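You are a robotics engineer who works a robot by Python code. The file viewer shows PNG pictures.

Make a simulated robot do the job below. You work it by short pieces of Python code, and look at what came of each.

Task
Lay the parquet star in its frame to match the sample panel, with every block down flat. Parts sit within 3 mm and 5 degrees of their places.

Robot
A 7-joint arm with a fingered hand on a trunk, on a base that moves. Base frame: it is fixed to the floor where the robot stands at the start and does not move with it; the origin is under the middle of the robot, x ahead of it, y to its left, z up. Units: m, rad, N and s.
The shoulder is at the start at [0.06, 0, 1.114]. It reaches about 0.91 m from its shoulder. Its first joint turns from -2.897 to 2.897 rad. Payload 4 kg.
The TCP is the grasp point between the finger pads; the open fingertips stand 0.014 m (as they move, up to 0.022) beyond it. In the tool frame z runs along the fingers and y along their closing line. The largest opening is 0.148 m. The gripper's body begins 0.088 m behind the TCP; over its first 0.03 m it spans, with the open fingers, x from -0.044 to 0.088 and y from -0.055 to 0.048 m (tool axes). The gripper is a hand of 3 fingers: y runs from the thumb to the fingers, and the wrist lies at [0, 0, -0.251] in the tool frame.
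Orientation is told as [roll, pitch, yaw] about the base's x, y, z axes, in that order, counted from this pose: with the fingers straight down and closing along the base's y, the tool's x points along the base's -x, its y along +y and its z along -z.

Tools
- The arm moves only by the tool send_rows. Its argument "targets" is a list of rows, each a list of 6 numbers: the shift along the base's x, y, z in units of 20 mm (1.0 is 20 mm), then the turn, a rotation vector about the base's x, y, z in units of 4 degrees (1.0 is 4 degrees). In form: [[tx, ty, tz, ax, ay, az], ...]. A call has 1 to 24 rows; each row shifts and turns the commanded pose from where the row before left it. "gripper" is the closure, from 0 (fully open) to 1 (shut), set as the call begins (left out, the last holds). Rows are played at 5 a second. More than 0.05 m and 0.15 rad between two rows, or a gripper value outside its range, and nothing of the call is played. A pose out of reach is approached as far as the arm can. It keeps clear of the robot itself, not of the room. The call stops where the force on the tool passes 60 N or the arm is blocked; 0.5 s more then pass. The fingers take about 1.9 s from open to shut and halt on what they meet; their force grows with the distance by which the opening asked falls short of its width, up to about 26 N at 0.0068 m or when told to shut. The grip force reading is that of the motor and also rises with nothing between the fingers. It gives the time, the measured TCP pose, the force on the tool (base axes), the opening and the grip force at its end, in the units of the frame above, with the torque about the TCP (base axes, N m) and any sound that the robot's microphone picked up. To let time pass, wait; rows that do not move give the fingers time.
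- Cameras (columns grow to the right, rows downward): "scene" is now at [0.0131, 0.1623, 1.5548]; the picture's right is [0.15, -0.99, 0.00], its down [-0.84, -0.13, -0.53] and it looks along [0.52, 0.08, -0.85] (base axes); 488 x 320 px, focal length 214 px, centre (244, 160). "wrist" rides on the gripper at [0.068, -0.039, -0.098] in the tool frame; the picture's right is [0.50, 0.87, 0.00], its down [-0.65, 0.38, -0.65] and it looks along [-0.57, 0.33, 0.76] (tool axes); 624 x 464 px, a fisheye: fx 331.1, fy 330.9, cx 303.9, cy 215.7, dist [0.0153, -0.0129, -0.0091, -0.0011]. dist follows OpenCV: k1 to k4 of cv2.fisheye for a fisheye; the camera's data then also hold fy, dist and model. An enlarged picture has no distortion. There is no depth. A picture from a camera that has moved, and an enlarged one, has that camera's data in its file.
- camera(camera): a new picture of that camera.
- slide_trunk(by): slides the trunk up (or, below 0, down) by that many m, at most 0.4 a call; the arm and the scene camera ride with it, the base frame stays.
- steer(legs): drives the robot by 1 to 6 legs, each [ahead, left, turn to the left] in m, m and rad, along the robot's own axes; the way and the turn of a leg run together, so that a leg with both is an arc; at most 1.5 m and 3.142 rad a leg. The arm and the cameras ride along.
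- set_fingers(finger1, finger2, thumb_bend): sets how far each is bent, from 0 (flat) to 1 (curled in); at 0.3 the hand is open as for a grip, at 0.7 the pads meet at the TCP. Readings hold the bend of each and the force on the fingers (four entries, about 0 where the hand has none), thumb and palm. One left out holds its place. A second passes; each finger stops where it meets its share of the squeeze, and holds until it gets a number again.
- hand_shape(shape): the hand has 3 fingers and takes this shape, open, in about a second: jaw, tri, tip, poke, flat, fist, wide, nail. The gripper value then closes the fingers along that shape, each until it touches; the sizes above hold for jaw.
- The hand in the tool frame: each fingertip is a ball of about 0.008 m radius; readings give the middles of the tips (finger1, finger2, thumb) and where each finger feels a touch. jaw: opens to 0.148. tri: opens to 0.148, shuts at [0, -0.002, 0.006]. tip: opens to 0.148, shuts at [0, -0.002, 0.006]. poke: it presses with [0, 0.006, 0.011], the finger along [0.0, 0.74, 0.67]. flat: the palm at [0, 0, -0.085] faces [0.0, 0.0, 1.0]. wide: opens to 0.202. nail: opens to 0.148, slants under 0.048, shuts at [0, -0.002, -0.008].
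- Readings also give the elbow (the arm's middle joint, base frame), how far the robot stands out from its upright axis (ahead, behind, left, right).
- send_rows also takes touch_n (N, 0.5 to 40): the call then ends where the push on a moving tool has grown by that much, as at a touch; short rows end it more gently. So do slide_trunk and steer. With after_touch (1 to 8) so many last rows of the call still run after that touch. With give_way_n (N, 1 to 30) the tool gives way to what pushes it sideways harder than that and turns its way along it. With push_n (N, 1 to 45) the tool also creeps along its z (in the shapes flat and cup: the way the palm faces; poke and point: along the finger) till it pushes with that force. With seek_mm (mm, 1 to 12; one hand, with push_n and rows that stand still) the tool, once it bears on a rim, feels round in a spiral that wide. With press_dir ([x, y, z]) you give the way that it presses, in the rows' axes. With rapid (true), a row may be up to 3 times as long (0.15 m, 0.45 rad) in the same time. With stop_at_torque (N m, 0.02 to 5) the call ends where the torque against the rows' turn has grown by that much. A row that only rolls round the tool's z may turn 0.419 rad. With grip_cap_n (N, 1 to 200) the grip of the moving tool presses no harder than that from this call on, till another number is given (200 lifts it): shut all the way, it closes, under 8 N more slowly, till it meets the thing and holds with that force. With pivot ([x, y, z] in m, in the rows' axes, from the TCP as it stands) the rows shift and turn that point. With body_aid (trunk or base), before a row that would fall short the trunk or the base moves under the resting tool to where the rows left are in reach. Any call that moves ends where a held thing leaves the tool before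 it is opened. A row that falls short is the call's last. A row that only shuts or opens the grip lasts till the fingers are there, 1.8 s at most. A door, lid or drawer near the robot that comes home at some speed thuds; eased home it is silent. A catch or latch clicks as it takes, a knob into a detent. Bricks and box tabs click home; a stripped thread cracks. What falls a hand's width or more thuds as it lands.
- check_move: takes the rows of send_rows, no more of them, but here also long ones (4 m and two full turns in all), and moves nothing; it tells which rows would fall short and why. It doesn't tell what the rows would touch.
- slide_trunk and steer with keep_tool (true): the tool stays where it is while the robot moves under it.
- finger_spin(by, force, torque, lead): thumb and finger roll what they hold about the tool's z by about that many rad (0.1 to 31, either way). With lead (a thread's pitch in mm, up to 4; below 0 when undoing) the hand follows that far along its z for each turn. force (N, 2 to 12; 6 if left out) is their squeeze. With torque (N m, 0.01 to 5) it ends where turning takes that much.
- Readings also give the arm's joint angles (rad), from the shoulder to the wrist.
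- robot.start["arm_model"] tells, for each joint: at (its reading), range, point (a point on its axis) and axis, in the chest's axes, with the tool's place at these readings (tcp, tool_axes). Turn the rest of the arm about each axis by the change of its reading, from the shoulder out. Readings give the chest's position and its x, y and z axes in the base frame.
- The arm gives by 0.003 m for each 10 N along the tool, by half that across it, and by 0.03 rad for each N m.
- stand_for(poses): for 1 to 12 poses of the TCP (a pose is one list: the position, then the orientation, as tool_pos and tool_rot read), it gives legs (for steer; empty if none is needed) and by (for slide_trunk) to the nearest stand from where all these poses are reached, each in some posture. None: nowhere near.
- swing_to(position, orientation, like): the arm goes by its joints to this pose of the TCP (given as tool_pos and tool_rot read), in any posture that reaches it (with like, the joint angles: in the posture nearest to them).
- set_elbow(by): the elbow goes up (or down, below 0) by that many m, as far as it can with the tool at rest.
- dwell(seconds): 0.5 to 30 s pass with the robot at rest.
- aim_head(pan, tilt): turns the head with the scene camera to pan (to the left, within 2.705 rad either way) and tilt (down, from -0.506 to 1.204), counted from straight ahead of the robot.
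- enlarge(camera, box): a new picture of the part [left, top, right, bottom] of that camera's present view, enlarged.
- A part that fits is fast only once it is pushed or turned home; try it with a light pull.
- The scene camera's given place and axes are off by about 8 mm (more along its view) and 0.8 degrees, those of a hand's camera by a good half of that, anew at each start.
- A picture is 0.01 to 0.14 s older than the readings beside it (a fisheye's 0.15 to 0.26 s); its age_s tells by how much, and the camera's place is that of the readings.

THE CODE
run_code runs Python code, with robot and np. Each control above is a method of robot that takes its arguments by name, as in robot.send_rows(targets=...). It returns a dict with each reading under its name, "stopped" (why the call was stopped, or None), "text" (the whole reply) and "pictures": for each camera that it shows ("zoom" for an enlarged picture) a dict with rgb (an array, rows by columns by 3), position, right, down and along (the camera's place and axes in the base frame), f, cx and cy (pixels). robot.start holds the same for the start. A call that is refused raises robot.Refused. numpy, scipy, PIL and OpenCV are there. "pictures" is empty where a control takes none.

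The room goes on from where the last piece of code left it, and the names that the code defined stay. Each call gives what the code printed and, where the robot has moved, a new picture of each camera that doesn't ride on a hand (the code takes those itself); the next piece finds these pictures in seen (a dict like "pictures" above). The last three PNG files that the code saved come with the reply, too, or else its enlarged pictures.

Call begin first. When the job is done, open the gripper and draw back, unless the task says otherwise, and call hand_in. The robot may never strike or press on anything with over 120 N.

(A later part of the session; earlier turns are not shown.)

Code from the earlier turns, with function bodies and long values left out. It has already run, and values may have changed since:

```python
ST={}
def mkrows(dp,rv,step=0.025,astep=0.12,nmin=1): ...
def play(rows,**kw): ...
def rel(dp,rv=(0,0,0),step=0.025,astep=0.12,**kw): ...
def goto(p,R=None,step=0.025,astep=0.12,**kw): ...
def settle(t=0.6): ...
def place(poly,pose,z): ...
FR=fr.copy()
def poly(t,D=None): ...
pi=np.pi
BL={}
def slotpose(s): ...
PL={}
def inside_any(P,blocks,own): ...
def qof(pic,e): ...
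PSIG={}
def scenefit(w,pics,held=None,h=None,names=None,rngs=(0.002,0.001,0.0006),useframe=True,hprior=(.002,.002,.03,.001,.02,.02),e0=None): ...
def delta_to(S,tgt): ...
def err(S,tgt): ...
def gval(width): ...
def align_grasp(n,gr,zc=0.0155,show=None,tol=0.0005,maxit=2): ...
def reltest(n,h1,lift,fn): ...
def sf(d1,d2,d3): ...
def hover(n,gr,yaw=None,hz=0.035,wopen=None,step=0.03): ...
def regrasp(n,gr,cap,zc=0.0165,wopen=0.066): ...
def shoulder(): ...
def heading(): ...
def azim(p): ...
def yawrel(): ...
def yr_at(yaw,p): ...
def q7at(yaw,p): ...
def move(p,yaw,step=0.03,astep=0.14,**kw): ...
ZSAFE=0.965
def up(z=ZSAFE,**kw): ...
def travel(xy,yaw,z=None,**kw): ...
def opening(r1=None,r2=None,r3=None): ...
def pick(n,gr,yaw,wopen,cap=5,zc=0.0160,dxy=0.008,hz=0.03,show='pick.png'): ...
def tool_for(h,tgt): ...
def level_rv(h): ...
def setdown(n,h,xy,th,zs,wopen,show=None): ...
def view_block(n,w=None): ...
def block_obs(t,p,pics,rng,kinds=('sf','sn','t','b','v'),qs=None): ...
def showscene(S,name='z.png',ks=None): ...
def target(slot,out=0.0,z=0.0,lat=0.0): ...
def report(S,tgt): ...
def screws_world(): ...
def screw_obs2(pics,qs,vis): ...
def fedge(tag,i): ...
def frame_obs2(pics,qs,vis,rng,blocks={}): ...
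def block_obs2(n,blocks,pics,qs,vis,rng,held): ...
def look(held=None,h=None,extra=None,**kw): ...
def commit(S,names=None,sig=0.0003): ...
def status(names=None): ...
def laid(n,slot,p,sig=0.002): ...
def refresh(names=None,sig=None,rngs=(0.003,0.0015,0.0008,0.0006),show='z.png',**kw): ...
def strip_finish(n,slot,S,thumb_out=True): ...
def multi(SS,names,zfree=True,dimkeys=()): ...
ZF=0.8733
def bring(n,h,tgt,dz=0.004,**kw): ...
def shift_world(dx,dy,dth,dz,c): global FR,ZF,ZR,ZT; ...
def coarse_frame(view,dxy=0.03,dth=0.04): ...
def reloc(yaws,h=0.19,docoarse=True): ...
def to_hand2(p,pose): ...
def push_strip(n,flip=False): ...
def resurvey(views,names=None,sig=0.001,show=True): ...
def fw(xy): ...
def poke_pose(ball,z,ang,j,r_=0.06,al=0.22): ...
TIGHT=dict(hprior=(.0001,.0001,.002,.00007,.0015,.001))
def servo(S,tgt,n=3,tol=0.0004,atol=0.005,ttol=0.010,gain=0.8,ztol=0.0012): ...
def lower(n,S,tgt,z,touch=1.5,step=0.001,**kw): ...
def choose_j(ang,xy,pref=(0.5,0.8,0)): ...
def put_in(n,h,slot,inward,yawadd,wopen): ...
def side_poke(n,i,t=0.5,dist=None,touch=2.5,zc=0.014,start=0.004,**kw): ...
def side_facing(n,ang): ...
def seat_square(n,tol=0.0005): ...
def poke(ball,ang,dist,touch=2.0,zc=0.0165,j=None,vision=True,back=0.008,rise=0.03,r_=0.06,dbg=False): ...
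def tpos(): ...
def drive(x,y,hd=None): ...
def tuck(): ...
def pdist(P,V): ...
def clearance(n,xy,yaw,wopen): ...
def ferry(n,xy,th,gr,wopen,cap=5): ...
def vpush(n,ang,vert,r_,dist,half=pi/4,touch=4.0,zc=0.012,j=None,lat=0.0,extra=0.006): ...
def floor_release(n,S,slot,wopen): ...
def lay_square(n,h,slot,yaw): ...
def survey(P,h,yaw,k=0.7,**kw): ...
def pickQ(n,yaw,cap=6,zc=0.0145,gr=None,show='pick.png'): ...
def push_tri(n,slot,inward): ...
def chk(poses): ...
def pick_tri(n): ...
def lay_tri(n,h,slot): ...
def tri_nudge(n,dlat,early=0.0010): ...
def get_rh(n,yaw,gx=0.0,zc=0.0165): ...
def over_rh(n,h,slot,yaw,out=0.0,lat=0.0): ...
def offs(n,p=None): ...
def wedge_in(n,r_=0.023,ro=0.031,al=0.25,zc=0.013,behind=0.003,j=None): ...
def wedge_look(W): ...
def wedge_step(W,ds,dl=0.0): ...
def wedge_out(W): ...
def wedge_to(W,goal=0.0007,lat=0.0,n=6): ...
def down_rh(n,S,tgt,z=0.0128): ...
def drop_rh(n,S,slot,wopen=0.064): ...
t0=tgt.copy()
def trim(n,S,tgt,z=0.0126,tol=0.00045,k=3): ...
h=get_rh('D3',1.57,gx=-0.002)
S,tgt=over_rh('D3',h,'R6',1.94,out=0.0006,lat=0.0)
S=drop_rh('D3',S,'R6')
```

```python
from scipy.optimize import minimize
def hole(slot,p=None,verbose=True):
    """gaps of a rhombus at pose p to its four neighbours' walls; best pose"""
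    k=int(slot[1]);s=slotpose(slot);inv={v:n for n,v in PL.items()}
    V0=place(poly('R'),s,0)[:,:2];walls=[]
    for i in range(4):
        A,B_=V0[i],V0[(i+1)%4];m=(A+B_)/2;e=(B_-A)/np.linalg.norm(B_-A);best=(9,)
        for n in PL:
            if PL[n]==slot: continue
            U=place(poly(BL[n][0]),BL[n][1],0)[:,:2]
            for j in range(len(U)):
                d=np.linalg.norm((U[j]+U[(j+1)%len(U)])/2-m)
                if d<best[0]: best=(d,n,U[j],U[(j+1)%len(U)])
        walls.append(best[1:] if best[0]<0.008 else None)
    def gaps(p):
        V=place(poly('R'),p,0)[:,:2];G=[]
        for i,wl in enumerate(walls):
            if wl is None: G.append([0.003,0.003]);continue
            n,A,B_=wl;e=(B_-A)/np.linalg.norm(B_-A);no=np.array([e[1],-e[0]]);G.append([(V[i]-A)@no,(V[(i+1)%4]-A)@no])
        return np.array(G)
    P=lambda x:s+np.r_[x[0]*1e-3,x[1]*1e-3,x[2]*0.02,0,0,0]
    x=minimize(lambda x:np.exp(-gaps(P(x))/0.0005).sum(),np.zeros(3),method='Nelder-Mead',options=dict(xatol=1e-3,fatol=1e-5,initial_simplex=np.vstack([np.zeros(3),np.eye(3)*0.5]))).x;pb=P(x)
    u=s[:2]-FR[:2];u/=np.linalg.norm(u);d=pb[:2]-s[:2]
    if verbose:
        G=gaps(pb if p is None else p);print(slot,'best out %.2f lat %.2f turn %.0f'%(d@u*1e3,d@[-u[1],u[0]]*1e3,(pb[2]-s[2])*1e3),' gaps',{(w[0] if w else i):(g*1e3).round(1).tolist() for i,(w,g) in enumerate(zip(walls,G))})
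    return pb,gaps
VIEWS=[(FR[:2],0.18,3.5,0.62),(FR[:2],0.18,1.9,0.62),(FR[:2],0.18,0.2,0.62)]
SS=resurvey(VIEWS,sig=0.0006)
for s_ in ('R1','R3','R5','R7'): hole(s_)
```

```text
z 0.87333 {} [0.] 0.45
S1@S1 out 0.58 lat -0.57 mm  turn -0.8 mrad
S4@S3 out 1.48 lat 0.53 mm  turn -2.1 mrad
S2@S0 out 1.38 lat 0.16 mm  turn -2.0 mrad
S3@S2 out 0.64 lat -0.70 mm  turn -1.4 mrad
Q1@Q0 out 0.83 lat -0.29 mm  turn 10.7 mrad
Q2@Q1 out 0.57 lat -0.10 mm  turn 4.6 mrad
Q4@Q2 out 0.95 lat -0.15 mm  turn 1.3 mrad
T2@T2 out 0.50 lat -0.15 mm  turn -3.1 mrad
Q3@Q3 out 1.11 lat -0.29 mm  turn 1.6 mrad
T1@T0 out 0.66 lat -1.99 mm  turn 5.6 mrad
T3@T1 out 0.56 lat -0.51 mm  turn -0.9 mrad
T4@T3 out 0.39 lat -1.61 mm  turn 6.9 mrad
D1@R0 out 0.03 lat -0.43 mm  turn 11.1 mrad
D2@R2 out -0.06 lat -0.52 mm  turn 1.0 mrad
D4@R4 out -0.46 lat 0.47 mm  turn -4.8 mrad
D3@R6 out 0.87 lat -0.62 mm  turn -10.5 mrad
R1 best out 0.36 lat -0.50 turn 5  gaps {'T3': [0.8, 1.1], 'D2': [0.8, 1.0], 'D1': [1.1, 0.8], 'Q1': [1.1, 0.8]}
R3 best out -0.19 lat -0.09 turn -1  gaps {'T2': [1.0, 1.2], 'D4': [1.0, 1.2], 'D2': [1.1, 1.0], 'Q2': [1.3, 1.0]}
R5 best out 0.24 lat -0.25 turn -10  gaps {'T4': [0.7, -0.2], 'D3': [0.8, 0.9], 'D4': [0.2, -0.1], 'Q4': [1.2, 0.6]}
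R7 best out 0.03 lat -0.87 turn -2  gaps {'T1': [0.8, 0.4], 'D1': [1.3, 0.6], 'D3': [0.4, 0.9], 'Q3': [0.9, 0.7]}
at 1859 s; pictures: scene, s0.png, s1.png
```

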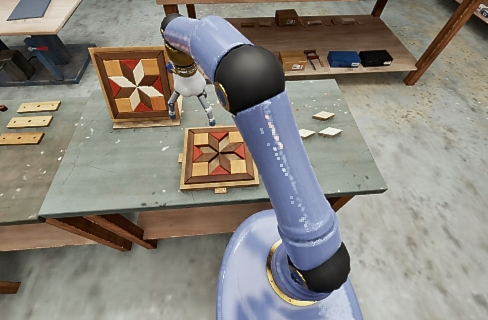

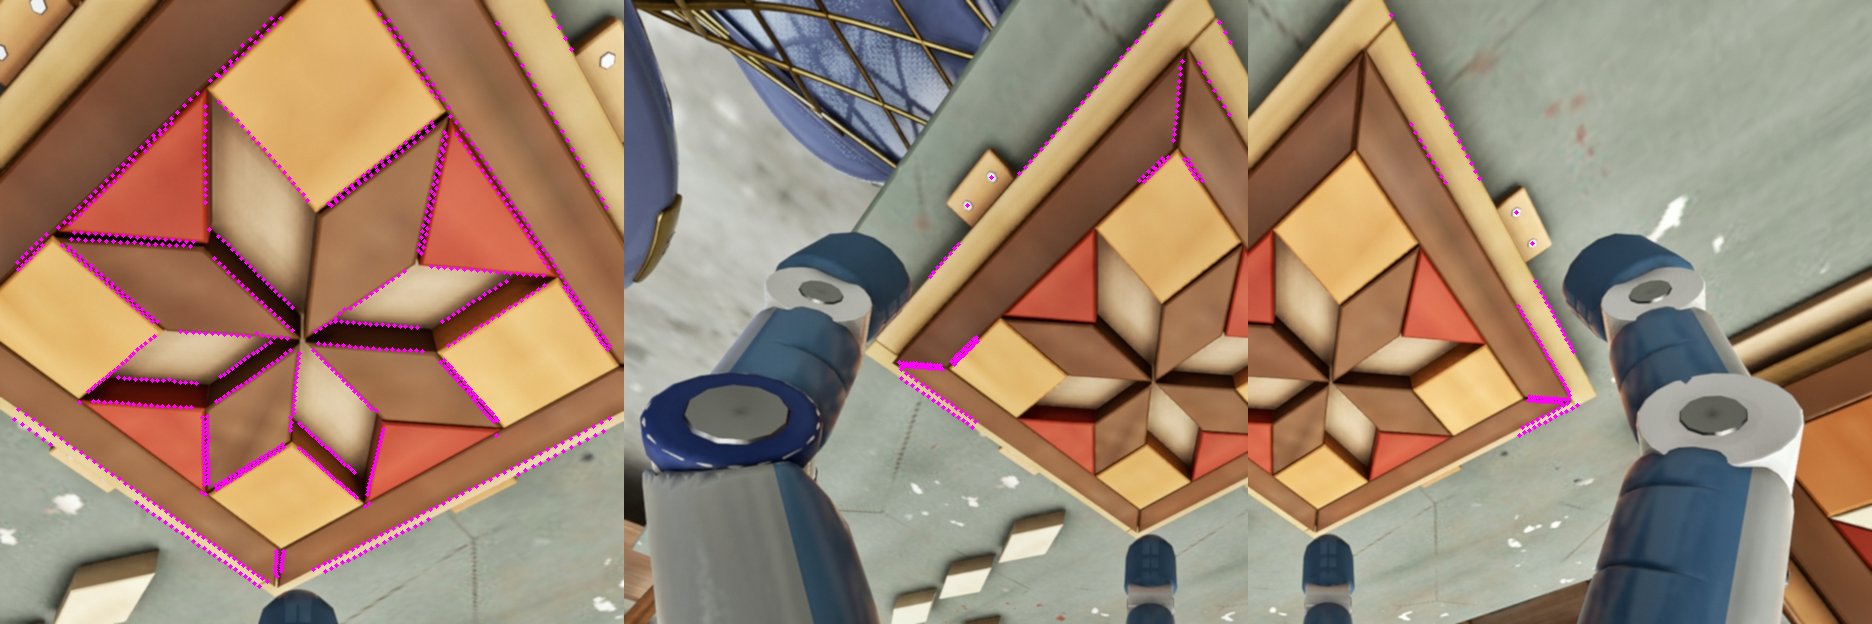

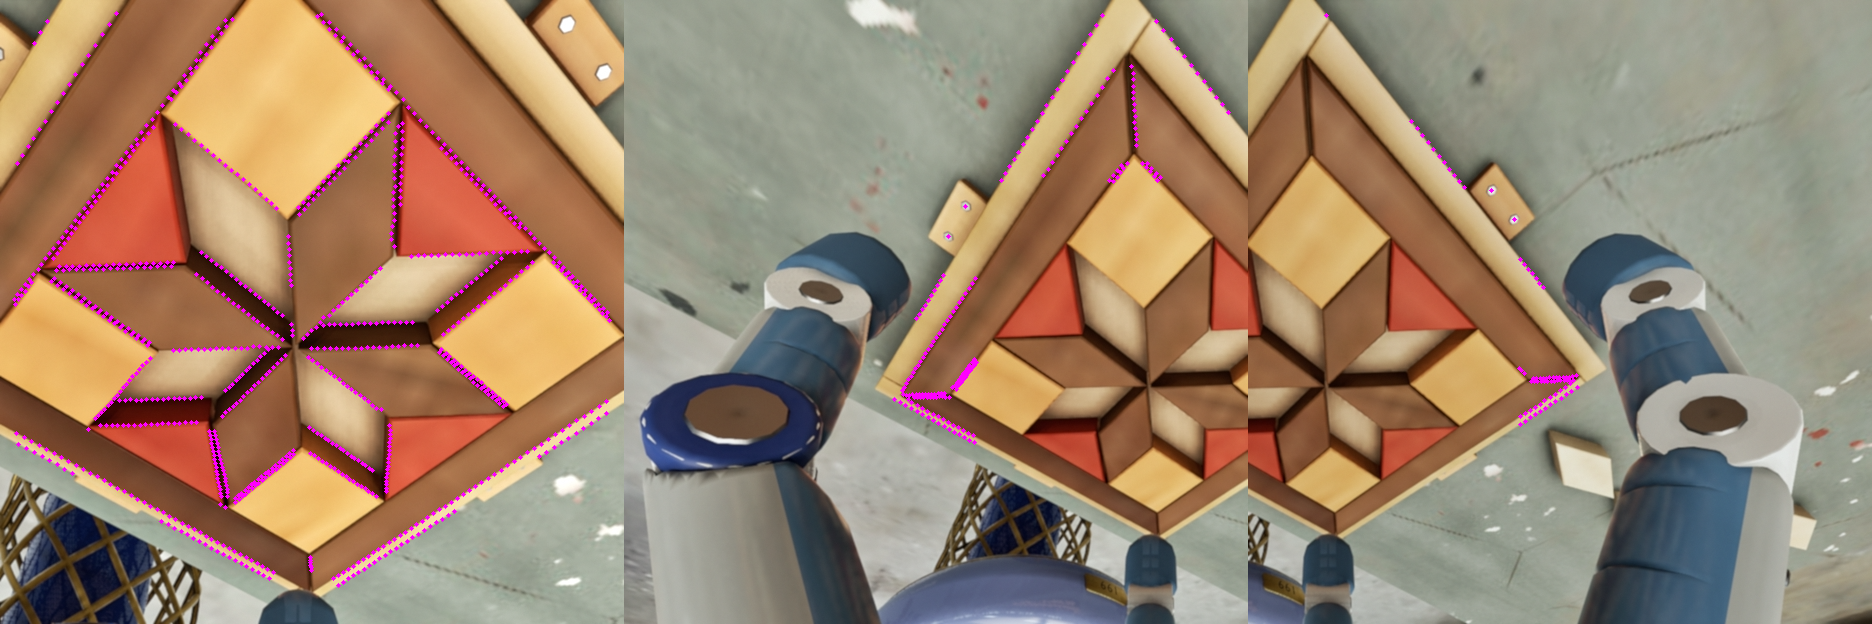

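```python
def poke_cl(n,contact,nin,d,goal,j=None,zc=0.014,r_=0.06,start=0.004,tol=0.00035,k=6,fn=None):
    """push block n at the point contact (inward normal nin) along d, till fn(pose) (its shift) reaches goal"""
    ang=np.arctan2(d[1],d[0]);ball=contact-nin*0.0075-d*start;p0=BL[n][1].copy()
    fn=fn or (lambda p:(p[:2]-p0[:2])@d)
    c=min((pdist(ball,place(poly(BL[m][0]),BL[m][1],0)[:,:2]),m) for m in PL if m!=n);print(' room',round(c[0]*1e3,1),c[1]);assert c[0]>0.013
    if j is None: j=choose_j(ang,ball,(0.3,0.3,0.3))
    tp,R,yaw,tip=poke_pose(ball,ZF+0.036,ang,j,r_);d3=np.r_[d,0]
    up();move([tp[0],tp[1],ZSAFE],yaw,gripper=gval(2*r_-0.016));goto([tp[0],tp[1],ZSAFE],R,astep=0.08);goto(tp,R,step=0.012)
    S=look(rngs=(0.002,0.001,0.0006));tp_,R_=S['tool'];dp=np.r_[ball,ZF+zc]-(tp_+R_@tip)
    r=play(mkrows([dp[0],dp[1],0],[0,0,0],0.004)+mkrows([0,0,dp[2]],[0,0,0],0.003),touch_n=2.5)
    if r['stopped']: print('touched on the way down',r.get('touch'));rel([0,0,0.03],step=0.006);return
    def see():
        PSIG[n]=0.001;S=look(rngs=(0.002,0.001,0.0006));tp_,R_=S['tool'];return S,fn(S['blocks'][n][1]),((tp_+R_@tip)[:2]-ball)@d
    S,f0,b=see();print('  start: block %.2f ball %.2f'%(f0*1e3,b*1e3),j,sum(len(x[3]) for x in S['OB'].get(n,[])));f=0
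    for i in range(k):
        st=max(0,start-0.001-b)+min(max(goal-f,0)*0.8,0.0012)
        r=rel(d3*st,step=0.001,touch_n=2.0);S,f,b=see();f-=f0;BL[n][1]=S['blocks'][n][1].copy();print('  block %.2f ball %.2f'%(f*1e3,b*1e3),r['finger forces'],j)
        if f>goal-tol or r['stopped'] or r['finger forces'][(0,1,4)[j]]>0.9: break
    PSIG[n]=0.001
    play(mkrows(-d3*0.005,[0,0,0],0.002)+mkrows([0,0,0.022],[0,0,0],0.005));return S
def tri_nudge(n,dlat):
    V=place(poly('T'),BL[n][1],0)[:,:2];s=slotpose(PL[n]);u=s[:2]-FR[:2];u/=np.linalg.norm(u);lt=np.array([-u[1],u[0]])
    tip=V[0] if (V[0]-V[1])@lt*dlat<0 else V[2];e=(V[1]-tip)/np.linalg.norm(V[1]-tip);nin=np.array([-e[1],e[0]]);nin*=np.sign(nin@u)
    d=lt*np.sign(dlat)*np.cos(0.436)+u*np.sin(0.436);p0=BL[n][1].copy()
    return poke_cl(n,tip+0.75*(V[1]-tip),nin,d,abs(dlat),fn=lambda p:(p[:2]-p0[:2])@lt*np.sign(dlat))
S=tri_nudge('T1',0.0016);showscene(S,'y.png')
S=tri_nudge('T4',0.0014)
SS=resurvey(VIEWS,sig=0.0006,show=False);showscene(SS[1])
for s_ in ('R1','R3','R5','R7'): hole(s_)
```

```text
room 20.2 Q3
  start: block -0.03 ball 0.26 0 35
  block -0.47 ball 3.61 [0.0, 0.0, 0.0, 0.1, 0.0, 0.0] 0
  block 1.05 ball 5.32 [0.0, 0.0, 0.0, 0.0, 0.0, 0.0] 0
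  block 1.22 ball 5.33 [0.2, 0.0, 0.1, 0.1, 0.0, 0.1] 0
  block 1.27 ball 4.85 [0.0, 0.0, 0.0, 0.0, 0.0, 0.0] 0
 room 20.3 Q4
  start: block 0.41 ball 0.55 1 54
  block 0.15 ball 3.88 [0.0, 0.0, 0.0, 0.1, 0.1, 0.0] 1
  block 0.07 ball 3.82 [0.0, 0.0, 0.0, 0.0, 0.0, 0.1] 1
  block 0.32 ball 5.41 [0.0, 0.5, 0.0, 0.0, 0.0, 0.1] 1
  block 0.49 ball 5.41 [0.0, 0.5, 0.1, 0.1, 0.0, 0.0] 1
  block 1.49 ball 6.82 [0.1, 0.2, 0.0, 0.1, 0.1, 0.1] 1
z 0.87333 {} [0.] 0.45
S1@S1 out 0.59 lat -0.78 mm  turn -0.3 mrad
S4@S3 out 1.59 lat 0.38 mm  turn -2.2 mrad
S2@S0 out 1.58 lat -0.36 mm  turn -2.3 mrad
S3@S2 out 0.63 lat -0.57 mm  turn -1.5 mrad
Q1@Q0 out 0.87 lat -0.40 mm  turn 9.6 mrad
Q2@Q1 out 0.49 lat -0.05 mm  turn 1.3 mrad
Q4@Q2 out 0.99 lat -0.09 mm  turn 0.9 mrad
T2@T2 out 0.87 lat -0.56 mm  turn -1.8 mrad
Q3@Q3 out 1.26 lat -0.26 mm  turn 2.0 mrad
T1@T0 out 0.73 lat -0.65 mm  turn 7.0 mrad
T3@T1 out 0.57 lat -0.63 mm  turn -1.2 mrad
T4@T3 out 0.32 lat 1.08 mm  turn 2.0 mrad
D1@R0 out -0.03 lat -0.51 mm  turn 10.5 mrad
D2@R2 out -0.21 lat -0.49 mm  turn 2.3 mrad
D4@R4 out -0.47 lat 0.53 mm  turn -4.3 mrad
D3@R6 out 0.22 lat -0.04 mm  turn 3.4 mrad
R1 best out 0.40 lat -0.57 turn 5  gaps {'T3': [0.8, 1.1], 'D2': [0.9, 1.0], 'D1': [1.1, 0.8], 'Q1': [1.1, 0.8]}
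R3 best out -0.24 lat -0.04 turn -1  gaps {'T2': [1.0, 1.1], 'D4': [1.0, 1.2], 'D2': [1.1, 1.0], 'Q2': [1.1, 1.0]}
R5 best out 1.59 lat 0.28 turn -2  gaps {'T4': [1.0, 0.8], 'D3': [1.2, 0.9], 'D4': [0.8, 1.0], 'Q4': [1.1, 1.0]}
R7 best out 1.06 lat -0.48 turn 4  gaps {'T1': [0.9, 0.7], 'D1': [1.2, 0.8], 'D3': [0.8, 0.8], 'Q3': [0.9, 1.0]}
at 1902 s; pictures: scene, y.png, z.png
```

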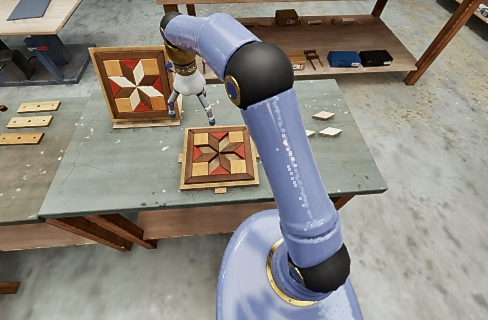

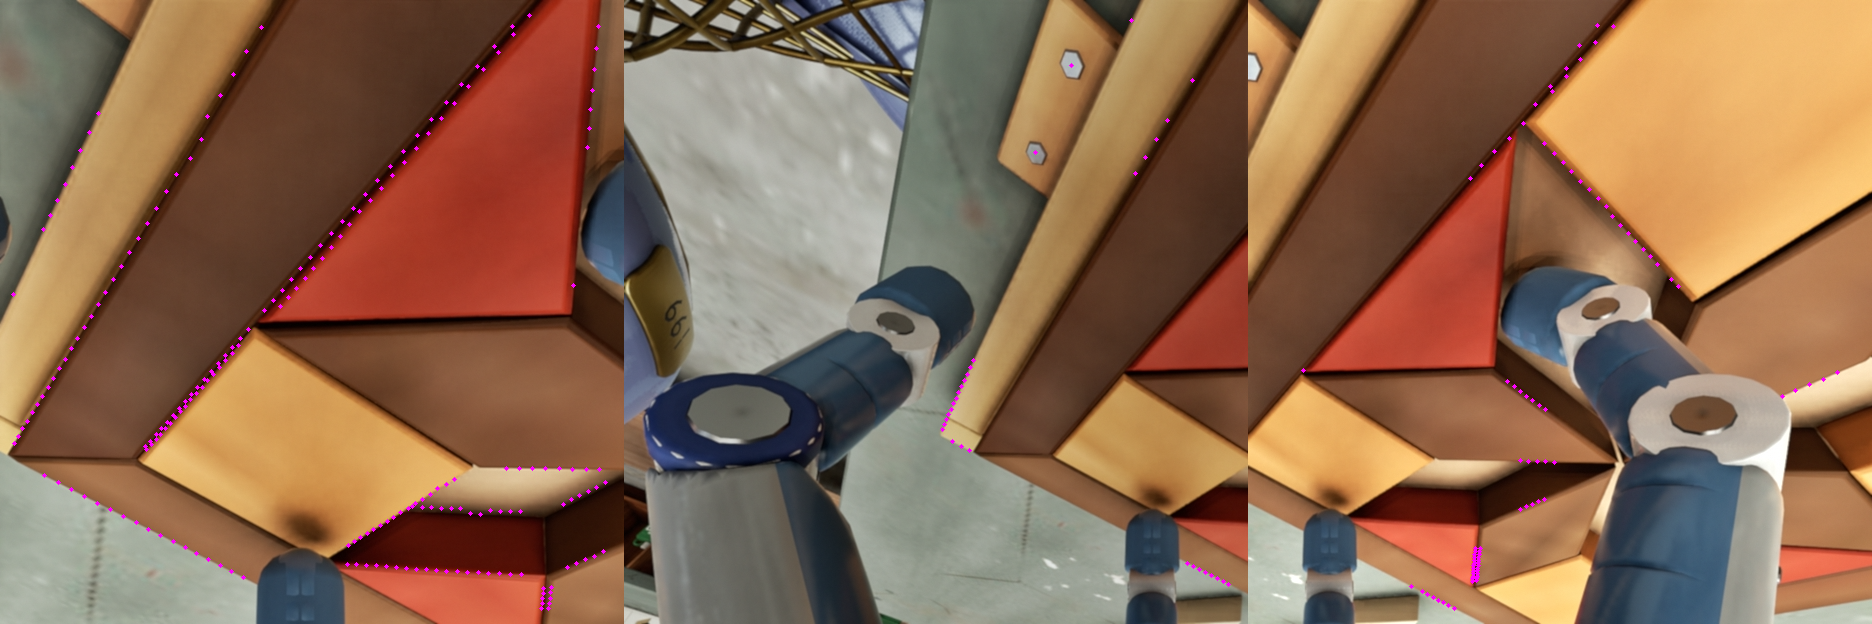

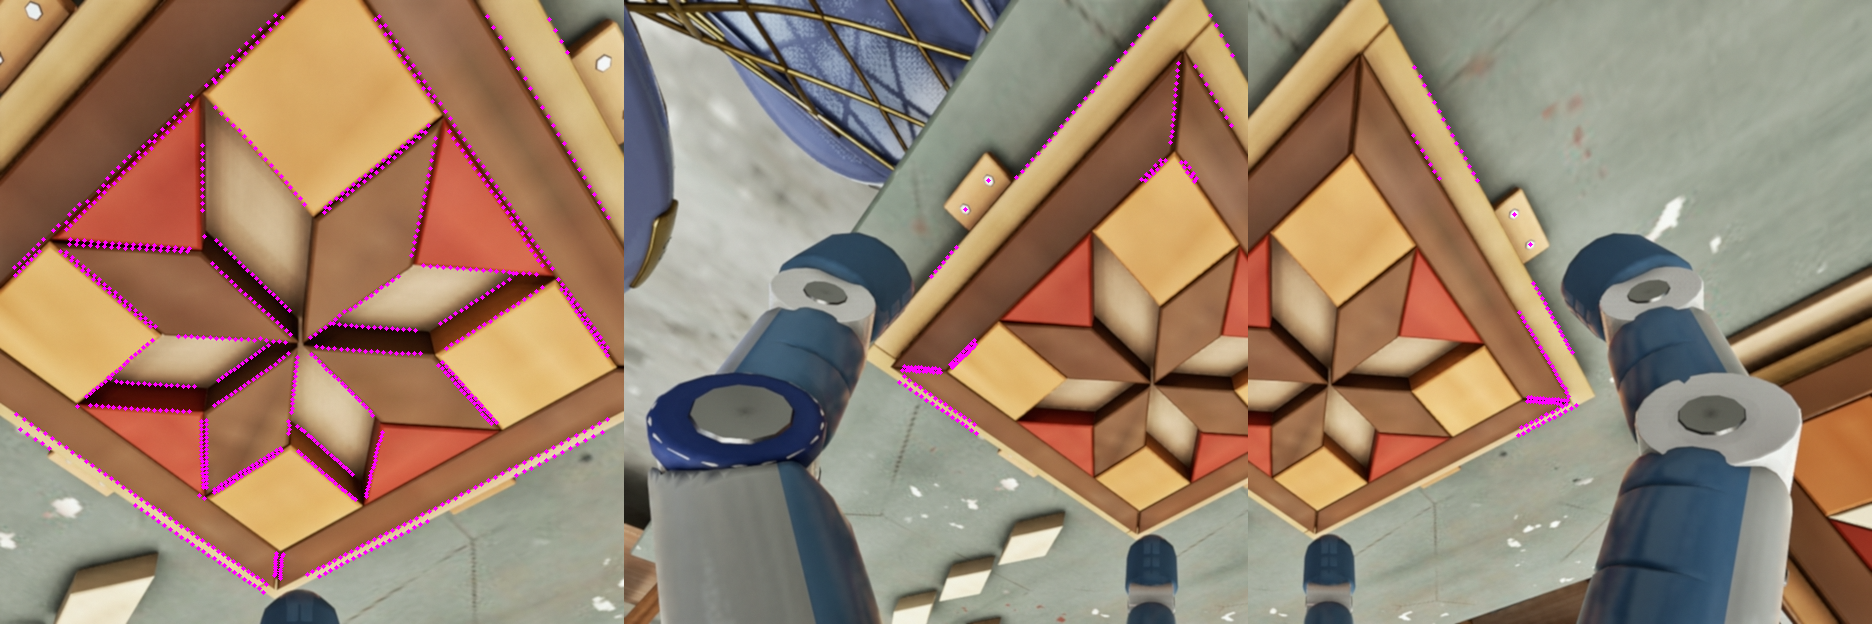

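```python
def over_w(n,h,slot,yaw,dout=0.0):
    pb,gaps=hole(slot);u=pb[:2]-FR[:2];u/=np.linalg.norm(u);tgt=pb.copy();tgt[:2]+=u*dout;tgt[3]=ZF+0.0235;tgt[2]+=np.round((yaw-tgt[2])/pi)*pi
    S=bring(n,h,tgt,dz=0.002);S=servo(S,tgt,n=4,tol=0.0006,atol=0.008,ttol=0.012,ztol=0.0015);showscene(S)
    print([(o[1],o[2],len(o[3])) for o in S['OB'][n]]);e=S['p']-tgt;assert np.hypot(e[0],e[1])<0.0012 and len({o[2] for o in S['OB'][n] if o[1]!='v'})==4;return S,tgt
h=get_rh('W1',1.56,gx=0.002)
S,tgt=over_w('W1',h,'R1',1.16)
S,r=down_rh('W1',S,tgt);showscene(S)
```

```text
W1 seen [ 0.733   0.3283 -1.5831  0.8621] (102, 0.15, 1.0)
 pre [x 1.44 y -1.30 z -22.09 mm | th -6.8 rx 2.6 ry 3.5 mrad] (99, 0.24, 1.0)
 held [x -0.01 y -4.19 z -22.28 mm | th 25.5 rx 34.0 ry -17.6 mrad] (80, 0.23, 1.0) [2.9, 4.1, 0.0, 0.1, 6.5, 0.0] 0.0432
{'tool_pos': [0.7319, 0.3266, 0.8958], 'tool_rot': [-0.001, -0.003, 1.565], 'force': [0.1, 0.1, 0.1], 'gripper_width': 0.0432, 'grip_force': 5.4, 'bend': [0.6, 0.6, 0.57], 'finger forces': [2.9, 4.1, 0.0, 0.1, 6.5, 0.0], 'fingertips': [[0.0233, 0.0134, 0.0057], [-0.0239, 0.0136, 0.005], [-0.0005, -0.0323, 0.006]], 'touch': [[0.021, 0.0068, 0.0058], [-0.0203, 0.0073, 0.0057], [-0.0004, -0.0255, 0.0061]]}
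R1 best out 0.40 lat -0.57 turn 5  gaps {'T3': [0.8, 1.1], 'D2': [0.9, 1.0], 'D1': [1.1, 0.8], 'Q1': [1.1, 0.8]}
dx -1.37 dy -0.64 dz 3.98 | th -0.3 rx 37.5 ry 24.3 [x -0.09 y -4.00 z -22.32 mm | th 27.4 rx 45.3 ry -24.9 mrad] (502, 0.2) (72, 0.31) sd [0.18 0.16 0.11]
dx -0.24 dy -0.05 dz -0.48 | th 0.7 rx -7.2 ry 4.7 [x -0.07 y -4.01 z -22.31 mm | th 27.0 rx 45.5 ry -24.9 mrad] (488, 0.22) (73, 0.25) sd [0.18 0.16 0.11]
[('sf', 0, 8), ('sf', 1, 9), ('sn', 2, 16), ('b', 2, 18), ('v', 2, 6), ('sf', 3, 16)]
STOP stopped in row 5: the force on the tool changed by as much as was asked; the commanded pose now lies on the row's line, as far along as the tool got
dx -0.57 dy 0.14 dz 18.18 | th -1.1 rx -4.0 ry 5.3 [x -0.15 y -4.09 z -22.25 mm | th 25.9 rx 47.3 ry -26.9 mrad] (476, 0.21) (73, 0.22) sd [0.18 0.16 0.11]
[2.9, 4.2, 0.0, 0.0, 6.8, 0.1] [1.0, -0.1, -0.3] [[0.0212, 0.0069, 0.0065], [-0.0212, 0.0078, 0.0044], [0.0002, -0.0264, 0.006]]
at 1923 s; pictures: scene, pick.png, z.png
```

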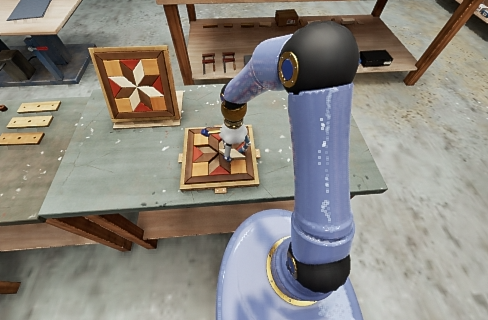

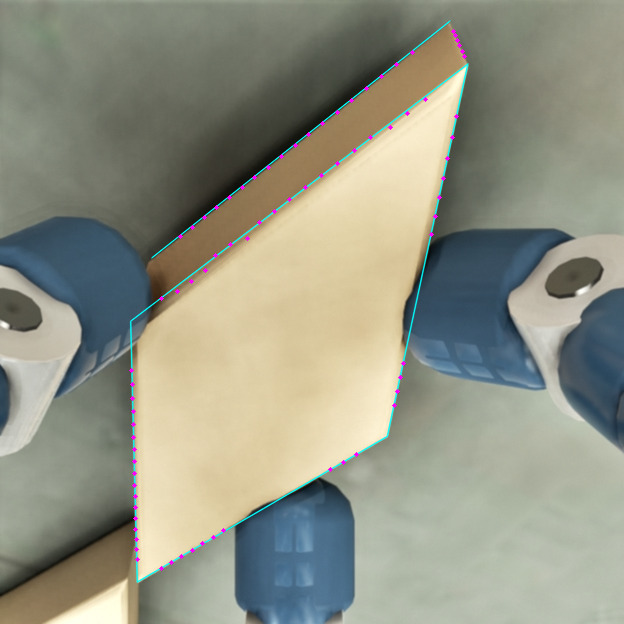

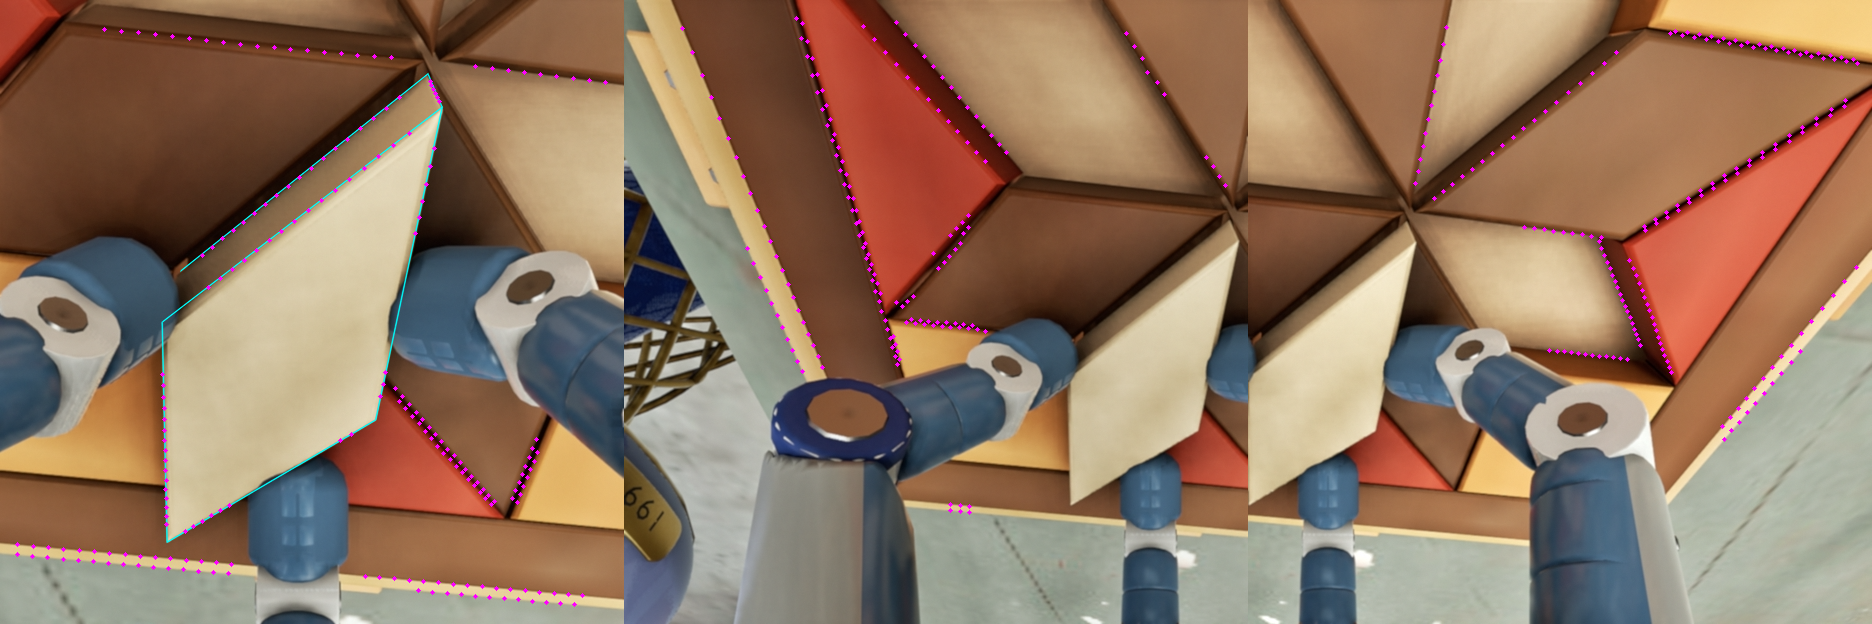

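```python
print(settle(0.8)['force'])
t0=tgt.copy();t0[3]=ZF
r=rel([0.0006,-0.0001,0],step=0.001);S=look('W1',S['h'],**TIGHT);report(S,t0);print(ST['force'])
r=rel([0,0,ZF+0.0128-S['p'][3]],step=0.001,touch_n=2.0);S=look('W1',S['h'],hprior=(.0005,.0005,.01,.0003,.005,.005));report(S,t0);print(ST['force'],ST['finger forces'],ST['touch']);showscene(S)
for n in S['act']: print(n,((S['blocks'][n][1]-BL[n][1])[:3]*1e3).round(2),end='; ')
```

```text
[0.2, 0.0, -0.8]
dx -0.69 dy 0.07 dz 18.86 | th -0.1 rx -4.4 ry 4.9 [x -0.09 y -4.07 z -22.29 mm | th 25.7 rx 47.0 ry -26.4 mrad] (460, 0.19) (73, 0.13) sd [0.18 0.16 0.11]
[-0.5, 0.1, -0.4]
dx -0.59 dy -0.30 dz 12.99 | th 2.1 rx -7.4 ry 4.6 [x -0.06 y -4.07 z -22.28 mm | th 27.6 rx 46.2 ry -24.5 mrad] (472, 0.26) (55, 0.21) sd [0.18 0.16 0.11]
[0.2, 0.7, 0.5] [3.0, 4.5, 0.0, 0.1, 6.3, 0.1] [[0.021, 0.0073, 0.0062], [-0.0212, 0.0104, 0.0078], [-0.0009, -0.0266, 0.0062]]
S1 [0.   0.02 0.87]; S2 [-0.6   0.01  3.09]; S3 [ 0.21 -0.   -0.97]; Q1 [-0.15  0.1  -2.22]; Q2 [ 0.11  0.2  -3.49]; Q4 [0.01 0.37 1.25]; T2 [ 0.37 -0.29  1.03]; T1 [ 0.5  -0.58 -5.82]; T3 [-0.08 -0.08  2.71]; D1 [0.05 0.31 3.53]; D2 [-0.11  0.13 -2.48]; D4 [-0.78 -0.01  4.59]; D3 [ 0.04 -0.44  3.51];
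at 1927 s; pictures: scene, z.png
```

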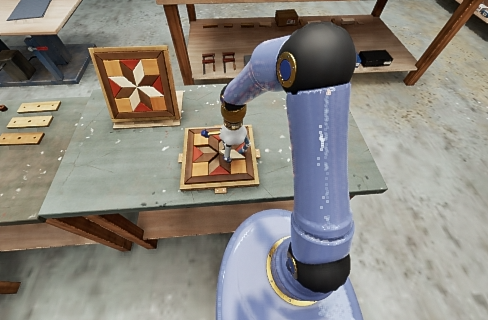

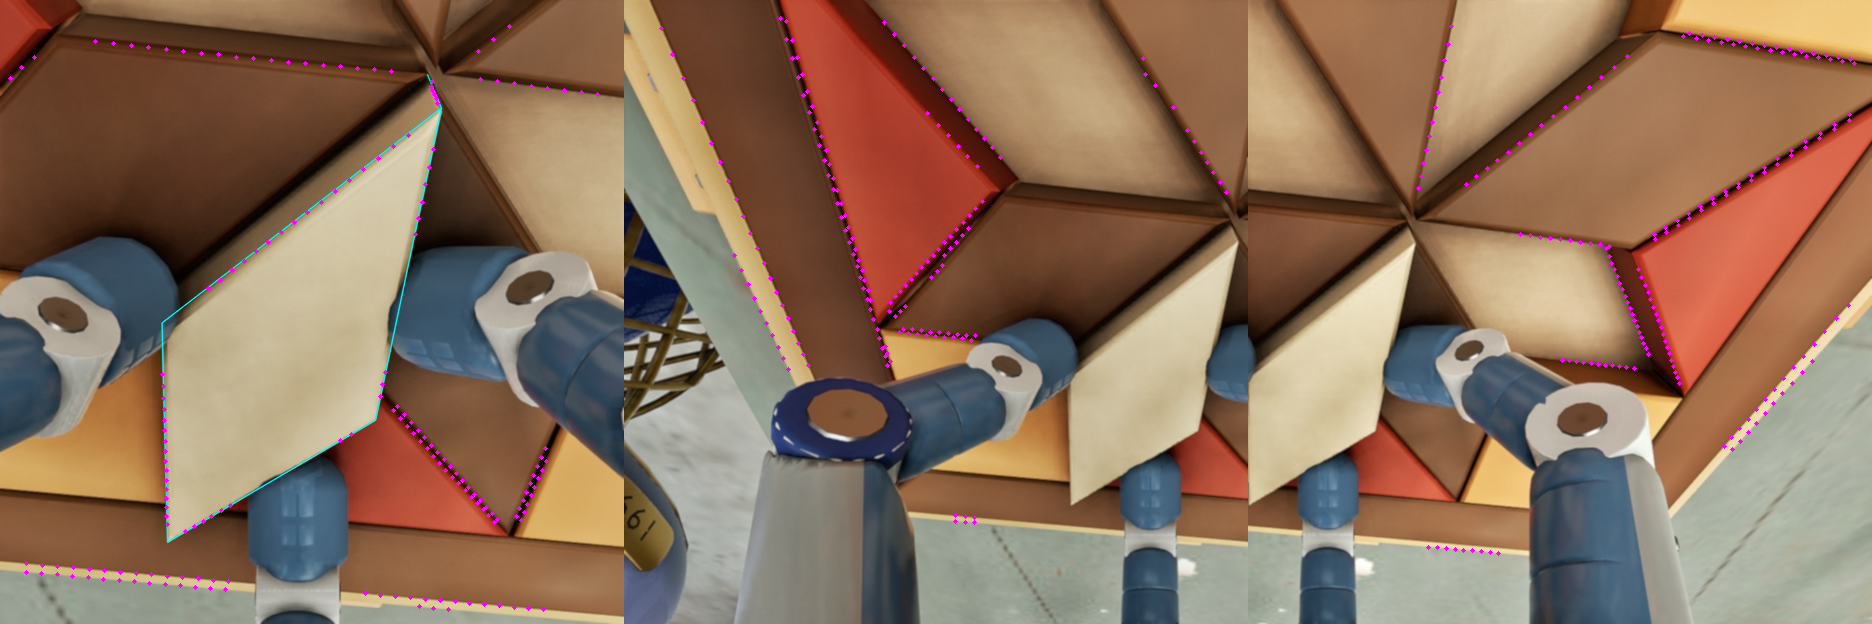

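```python
S=drop_rh('W1',S,'R1')
```

```text
[0.0, 2.9, 0.1, 0.1, 0.1, 0.0] None
before [-0.11 -0.14  6.92]
W1@R1 out 0.34 lat -0.25 mm  turn -0.9 mrad
at 1934 s; pictures: scene, y.png, z.png
```

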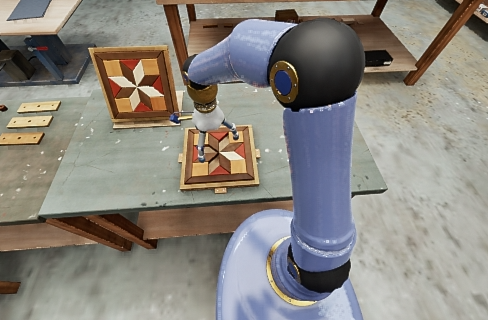

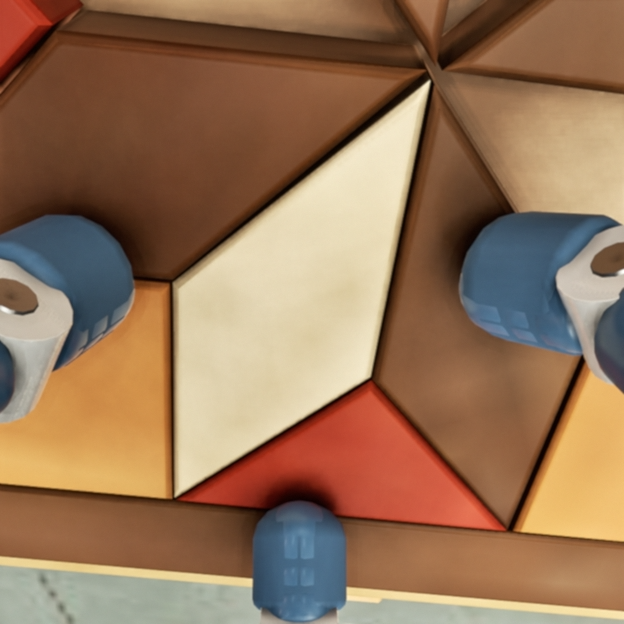

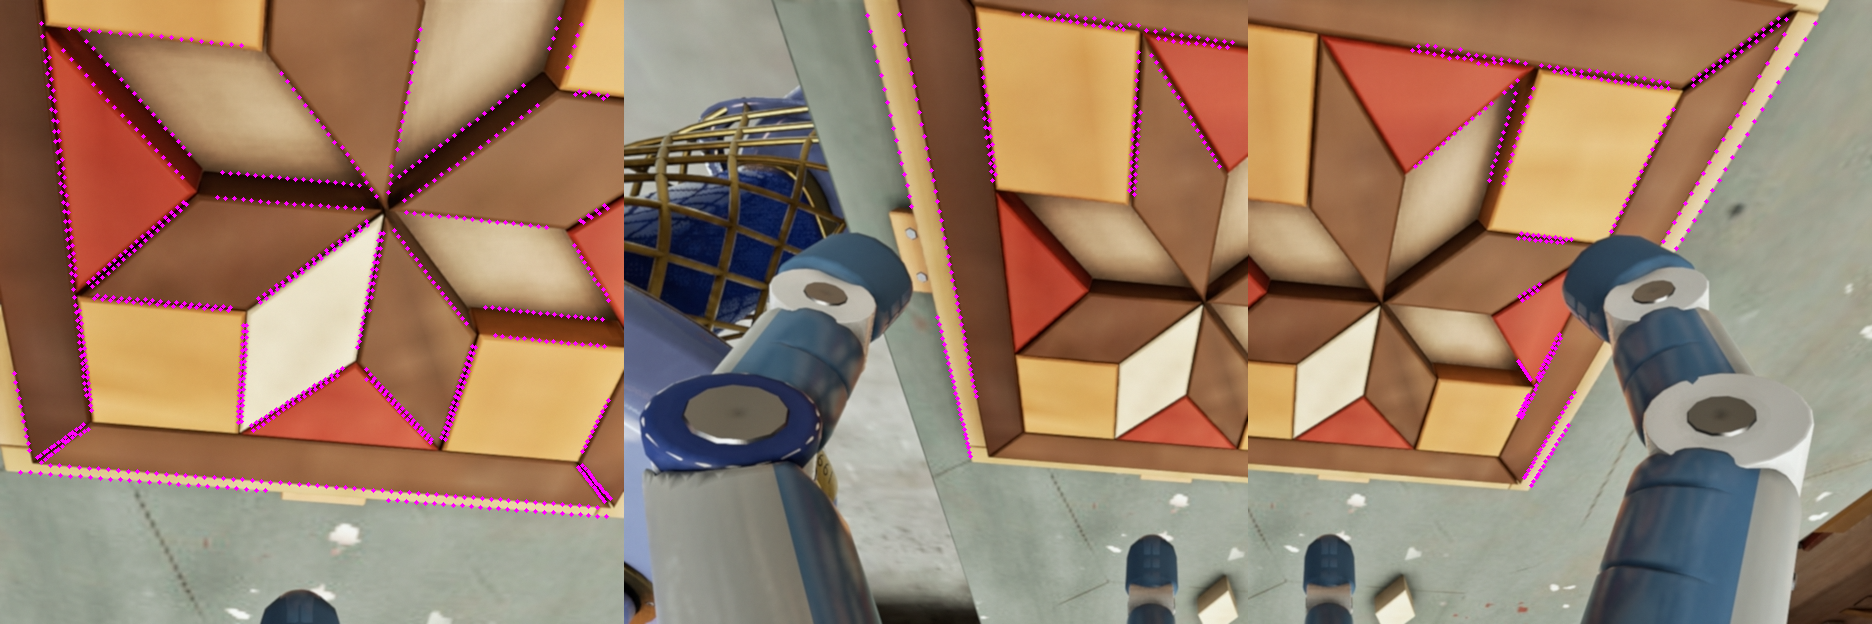

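```python
def down_w(n,S,tgt,z=0.0133):
    t0=tgt.copy();t0[3]=ZF
    for i in range(3):
        r=rel([0,0,ZF+z-S['p'][3]],step=0.0012,touch_n=2.0)
        S=look(n,S['h'],hprior=(.0003,.0003,.006,.0002,.004,.004));report(S,t0);print(ST['force'],ST['finger forces'])
        if S['p'][3]-ZF<z+0.0009 or np.linalg.norm(ST['force'])>1.6: break
    return S
SS=resurvey(VIEWS[::-1],sig=0.0005,show=False)
for s_ in ('R3','R5','R7'): hole(s_)
h=get_rh('W2',1.56,gx=0.002)
S,tgt=over_w('W2',h,'R5',1.16,dout=-0.0005)
S=down_w('W2',S,tgt);showscene(S)
```

```text
z 0.87333 {} [0.] 0.43
S1@S1 out 0.53 lat -0.35 mm  turn 0.1 mrad
S4@S3 out 1.54 lat 0.66 mm  turn -1.3 mrad
S2@S0 out 1.67 lat -0.06 mm  turn -0.5 mrad
S3@S2 out 0.62 lat -0.58 mm  turn 0.0 mrad
Q1@Q0 out 0.88 lat -0.28 mm  turn 6.0 mrad
Q2@Q1 out 0.49 lat 0.09 mm  turn 1.6 mrad
Q4@Q2 out 0.96 lat -0.04 mm  turn 1.3 mrad
T2@T2 out 0.88 lat -0.61 mm  turn 3.4 mrad
Q3@Q3 out 1.25 lat -0.18 mm  turn 3.6 mrad
T1@T0 out 0.72 lat -0.47 mm  turn 8.4 mrad
T3@T1 out 0.96 lat -0.09 mm  turn 5.3 mrad
T4@T3 out 0.26 lat 1.14 mm  turn 4.3 mrad
D1@R0 out 0.41 lat -0.51 mm  turn 22.4 mrad
D2@R2 out 0.45 lat -0.37 mm  turn -6.4 mrad
D4@R4 out -0.22 lat 0.56 mm  turn -2.2 mrad
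D3@R6 out 0.20 lat -0.05 mm  turn 3.8 mrad
W1@R1 out -0.18 lat -0.34 mm  turn 4.7 mrad
R3 best out -0.31 lat 0.03 turn -1  gaps {'T2': [1.2, 0.9], 'D4': [1.0, 1.1], 'D2': [0.9, 1.2], 'Q2': [1.1, 1.0]}
R5 best out 1.51 lat 0.27 turn 0  gaps {'T4': [1.0, 0.8], 'D3': [1.1, 0.9], 'D4': [0.9, 1.0], 'Q4': [1.1, 1.0]}
R7 best out 1.23 lat -0.47 turn 8  gaps {'T1': [0.8, 0.8], 'D1': [1.5, 0.6], 'D3': [0.7, 0.9], 'Q3': [0.8, 1.0]}
W2 seen [ 0.7339  0.444  -1.582   0.8623] (102, 0.15, 1.0)
 pre [x 2.05 y -2.23 z -22.87 mm | th 0.4 rx 2.7 ry -7.6 mrad] (102, 0.2, 1.0)
 held [x 1.48 y -2.20 z -23.38 mm | th 15.7 rx 28.3 ry -12.7 mrad] (81, 0.18, 1.0) [2.7, 4.7, 0.0, 0.1, 6.3, 0.0] 0.041
{'tool_pos': [0.7321, 0.443, 0.8953], 'tool_rot': [-0.004, 0.007, 1.56], 'force': [-0.7, 0.9, -0.1], 'gripper_width': 0.041, 'grip_force': 5.1, 'bend': [0.59, 0.58, 0.59], 'finger forces': [2.7, 4.7, 0.0, 0.1, 6.3, 0.0], 'fingertips': [[0.0236, 0.0133, 0.0065], [-0.0262, 0.0148, 0.0064], [0.0001, -0.0294, 0.0056]], 'touch': [[0.0215, 0.0082, 0.0058], [-0.024, 0.0094, 0.0057], [-0.0017, -0.0236, 0.0061]]}
R5 best out 1.51 lat 0.27 turn 0  gaps {'T4': [1.0, 0.8], 'D3': [1.1, 0.9], 'D4': [0.9, 1.0], 'Q4': [1.1, 1.0]}
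dx -2.44 dy 0.28 dz 3.92 | th 1.1 rx 43.4 ry 5.2 [x 1.68 y -2.46 z -23.41 mm | th 21.5 rx 27.5 ry -32.3 mrad] (608, 0.19) (71, 0.24) sd [0.18 0.12 0.12]
dx 0.27 dy -0.08 dz -0.12 | th 3.3 rx 3.1 ry -0.3 [x 1.62 y -2.41 z -23.46 mm | th 23.7 rx 27.1 ry -32.0 mrad] (566, 0.17) (71, 0.22) sd [0.19 0.14 0.11]
[('sf', 0, 8), ('sf', 1, 8), ('sn', 2, 16), ('b', 2, 18), ('v', 2, 6), ('sf', 3, 15)]
dx 0.32 dy -0.31 dz 13.51 | th -1.5 rx 0.5 ry 0.1 [x 1.73 y -2.36 z -23.43 mm | th 19.6 rx 26.1 ry -29.0 mrad] (552, 0.21) (54, 0.28) sd [0.19 0.14 0.11]
[-0.2, 0.1, -0.2] [2.7, 5.0, 0.0, 0.0, 6.5, 0.0]
at 1967 s; pictures: scene, pick.png, z.png
```

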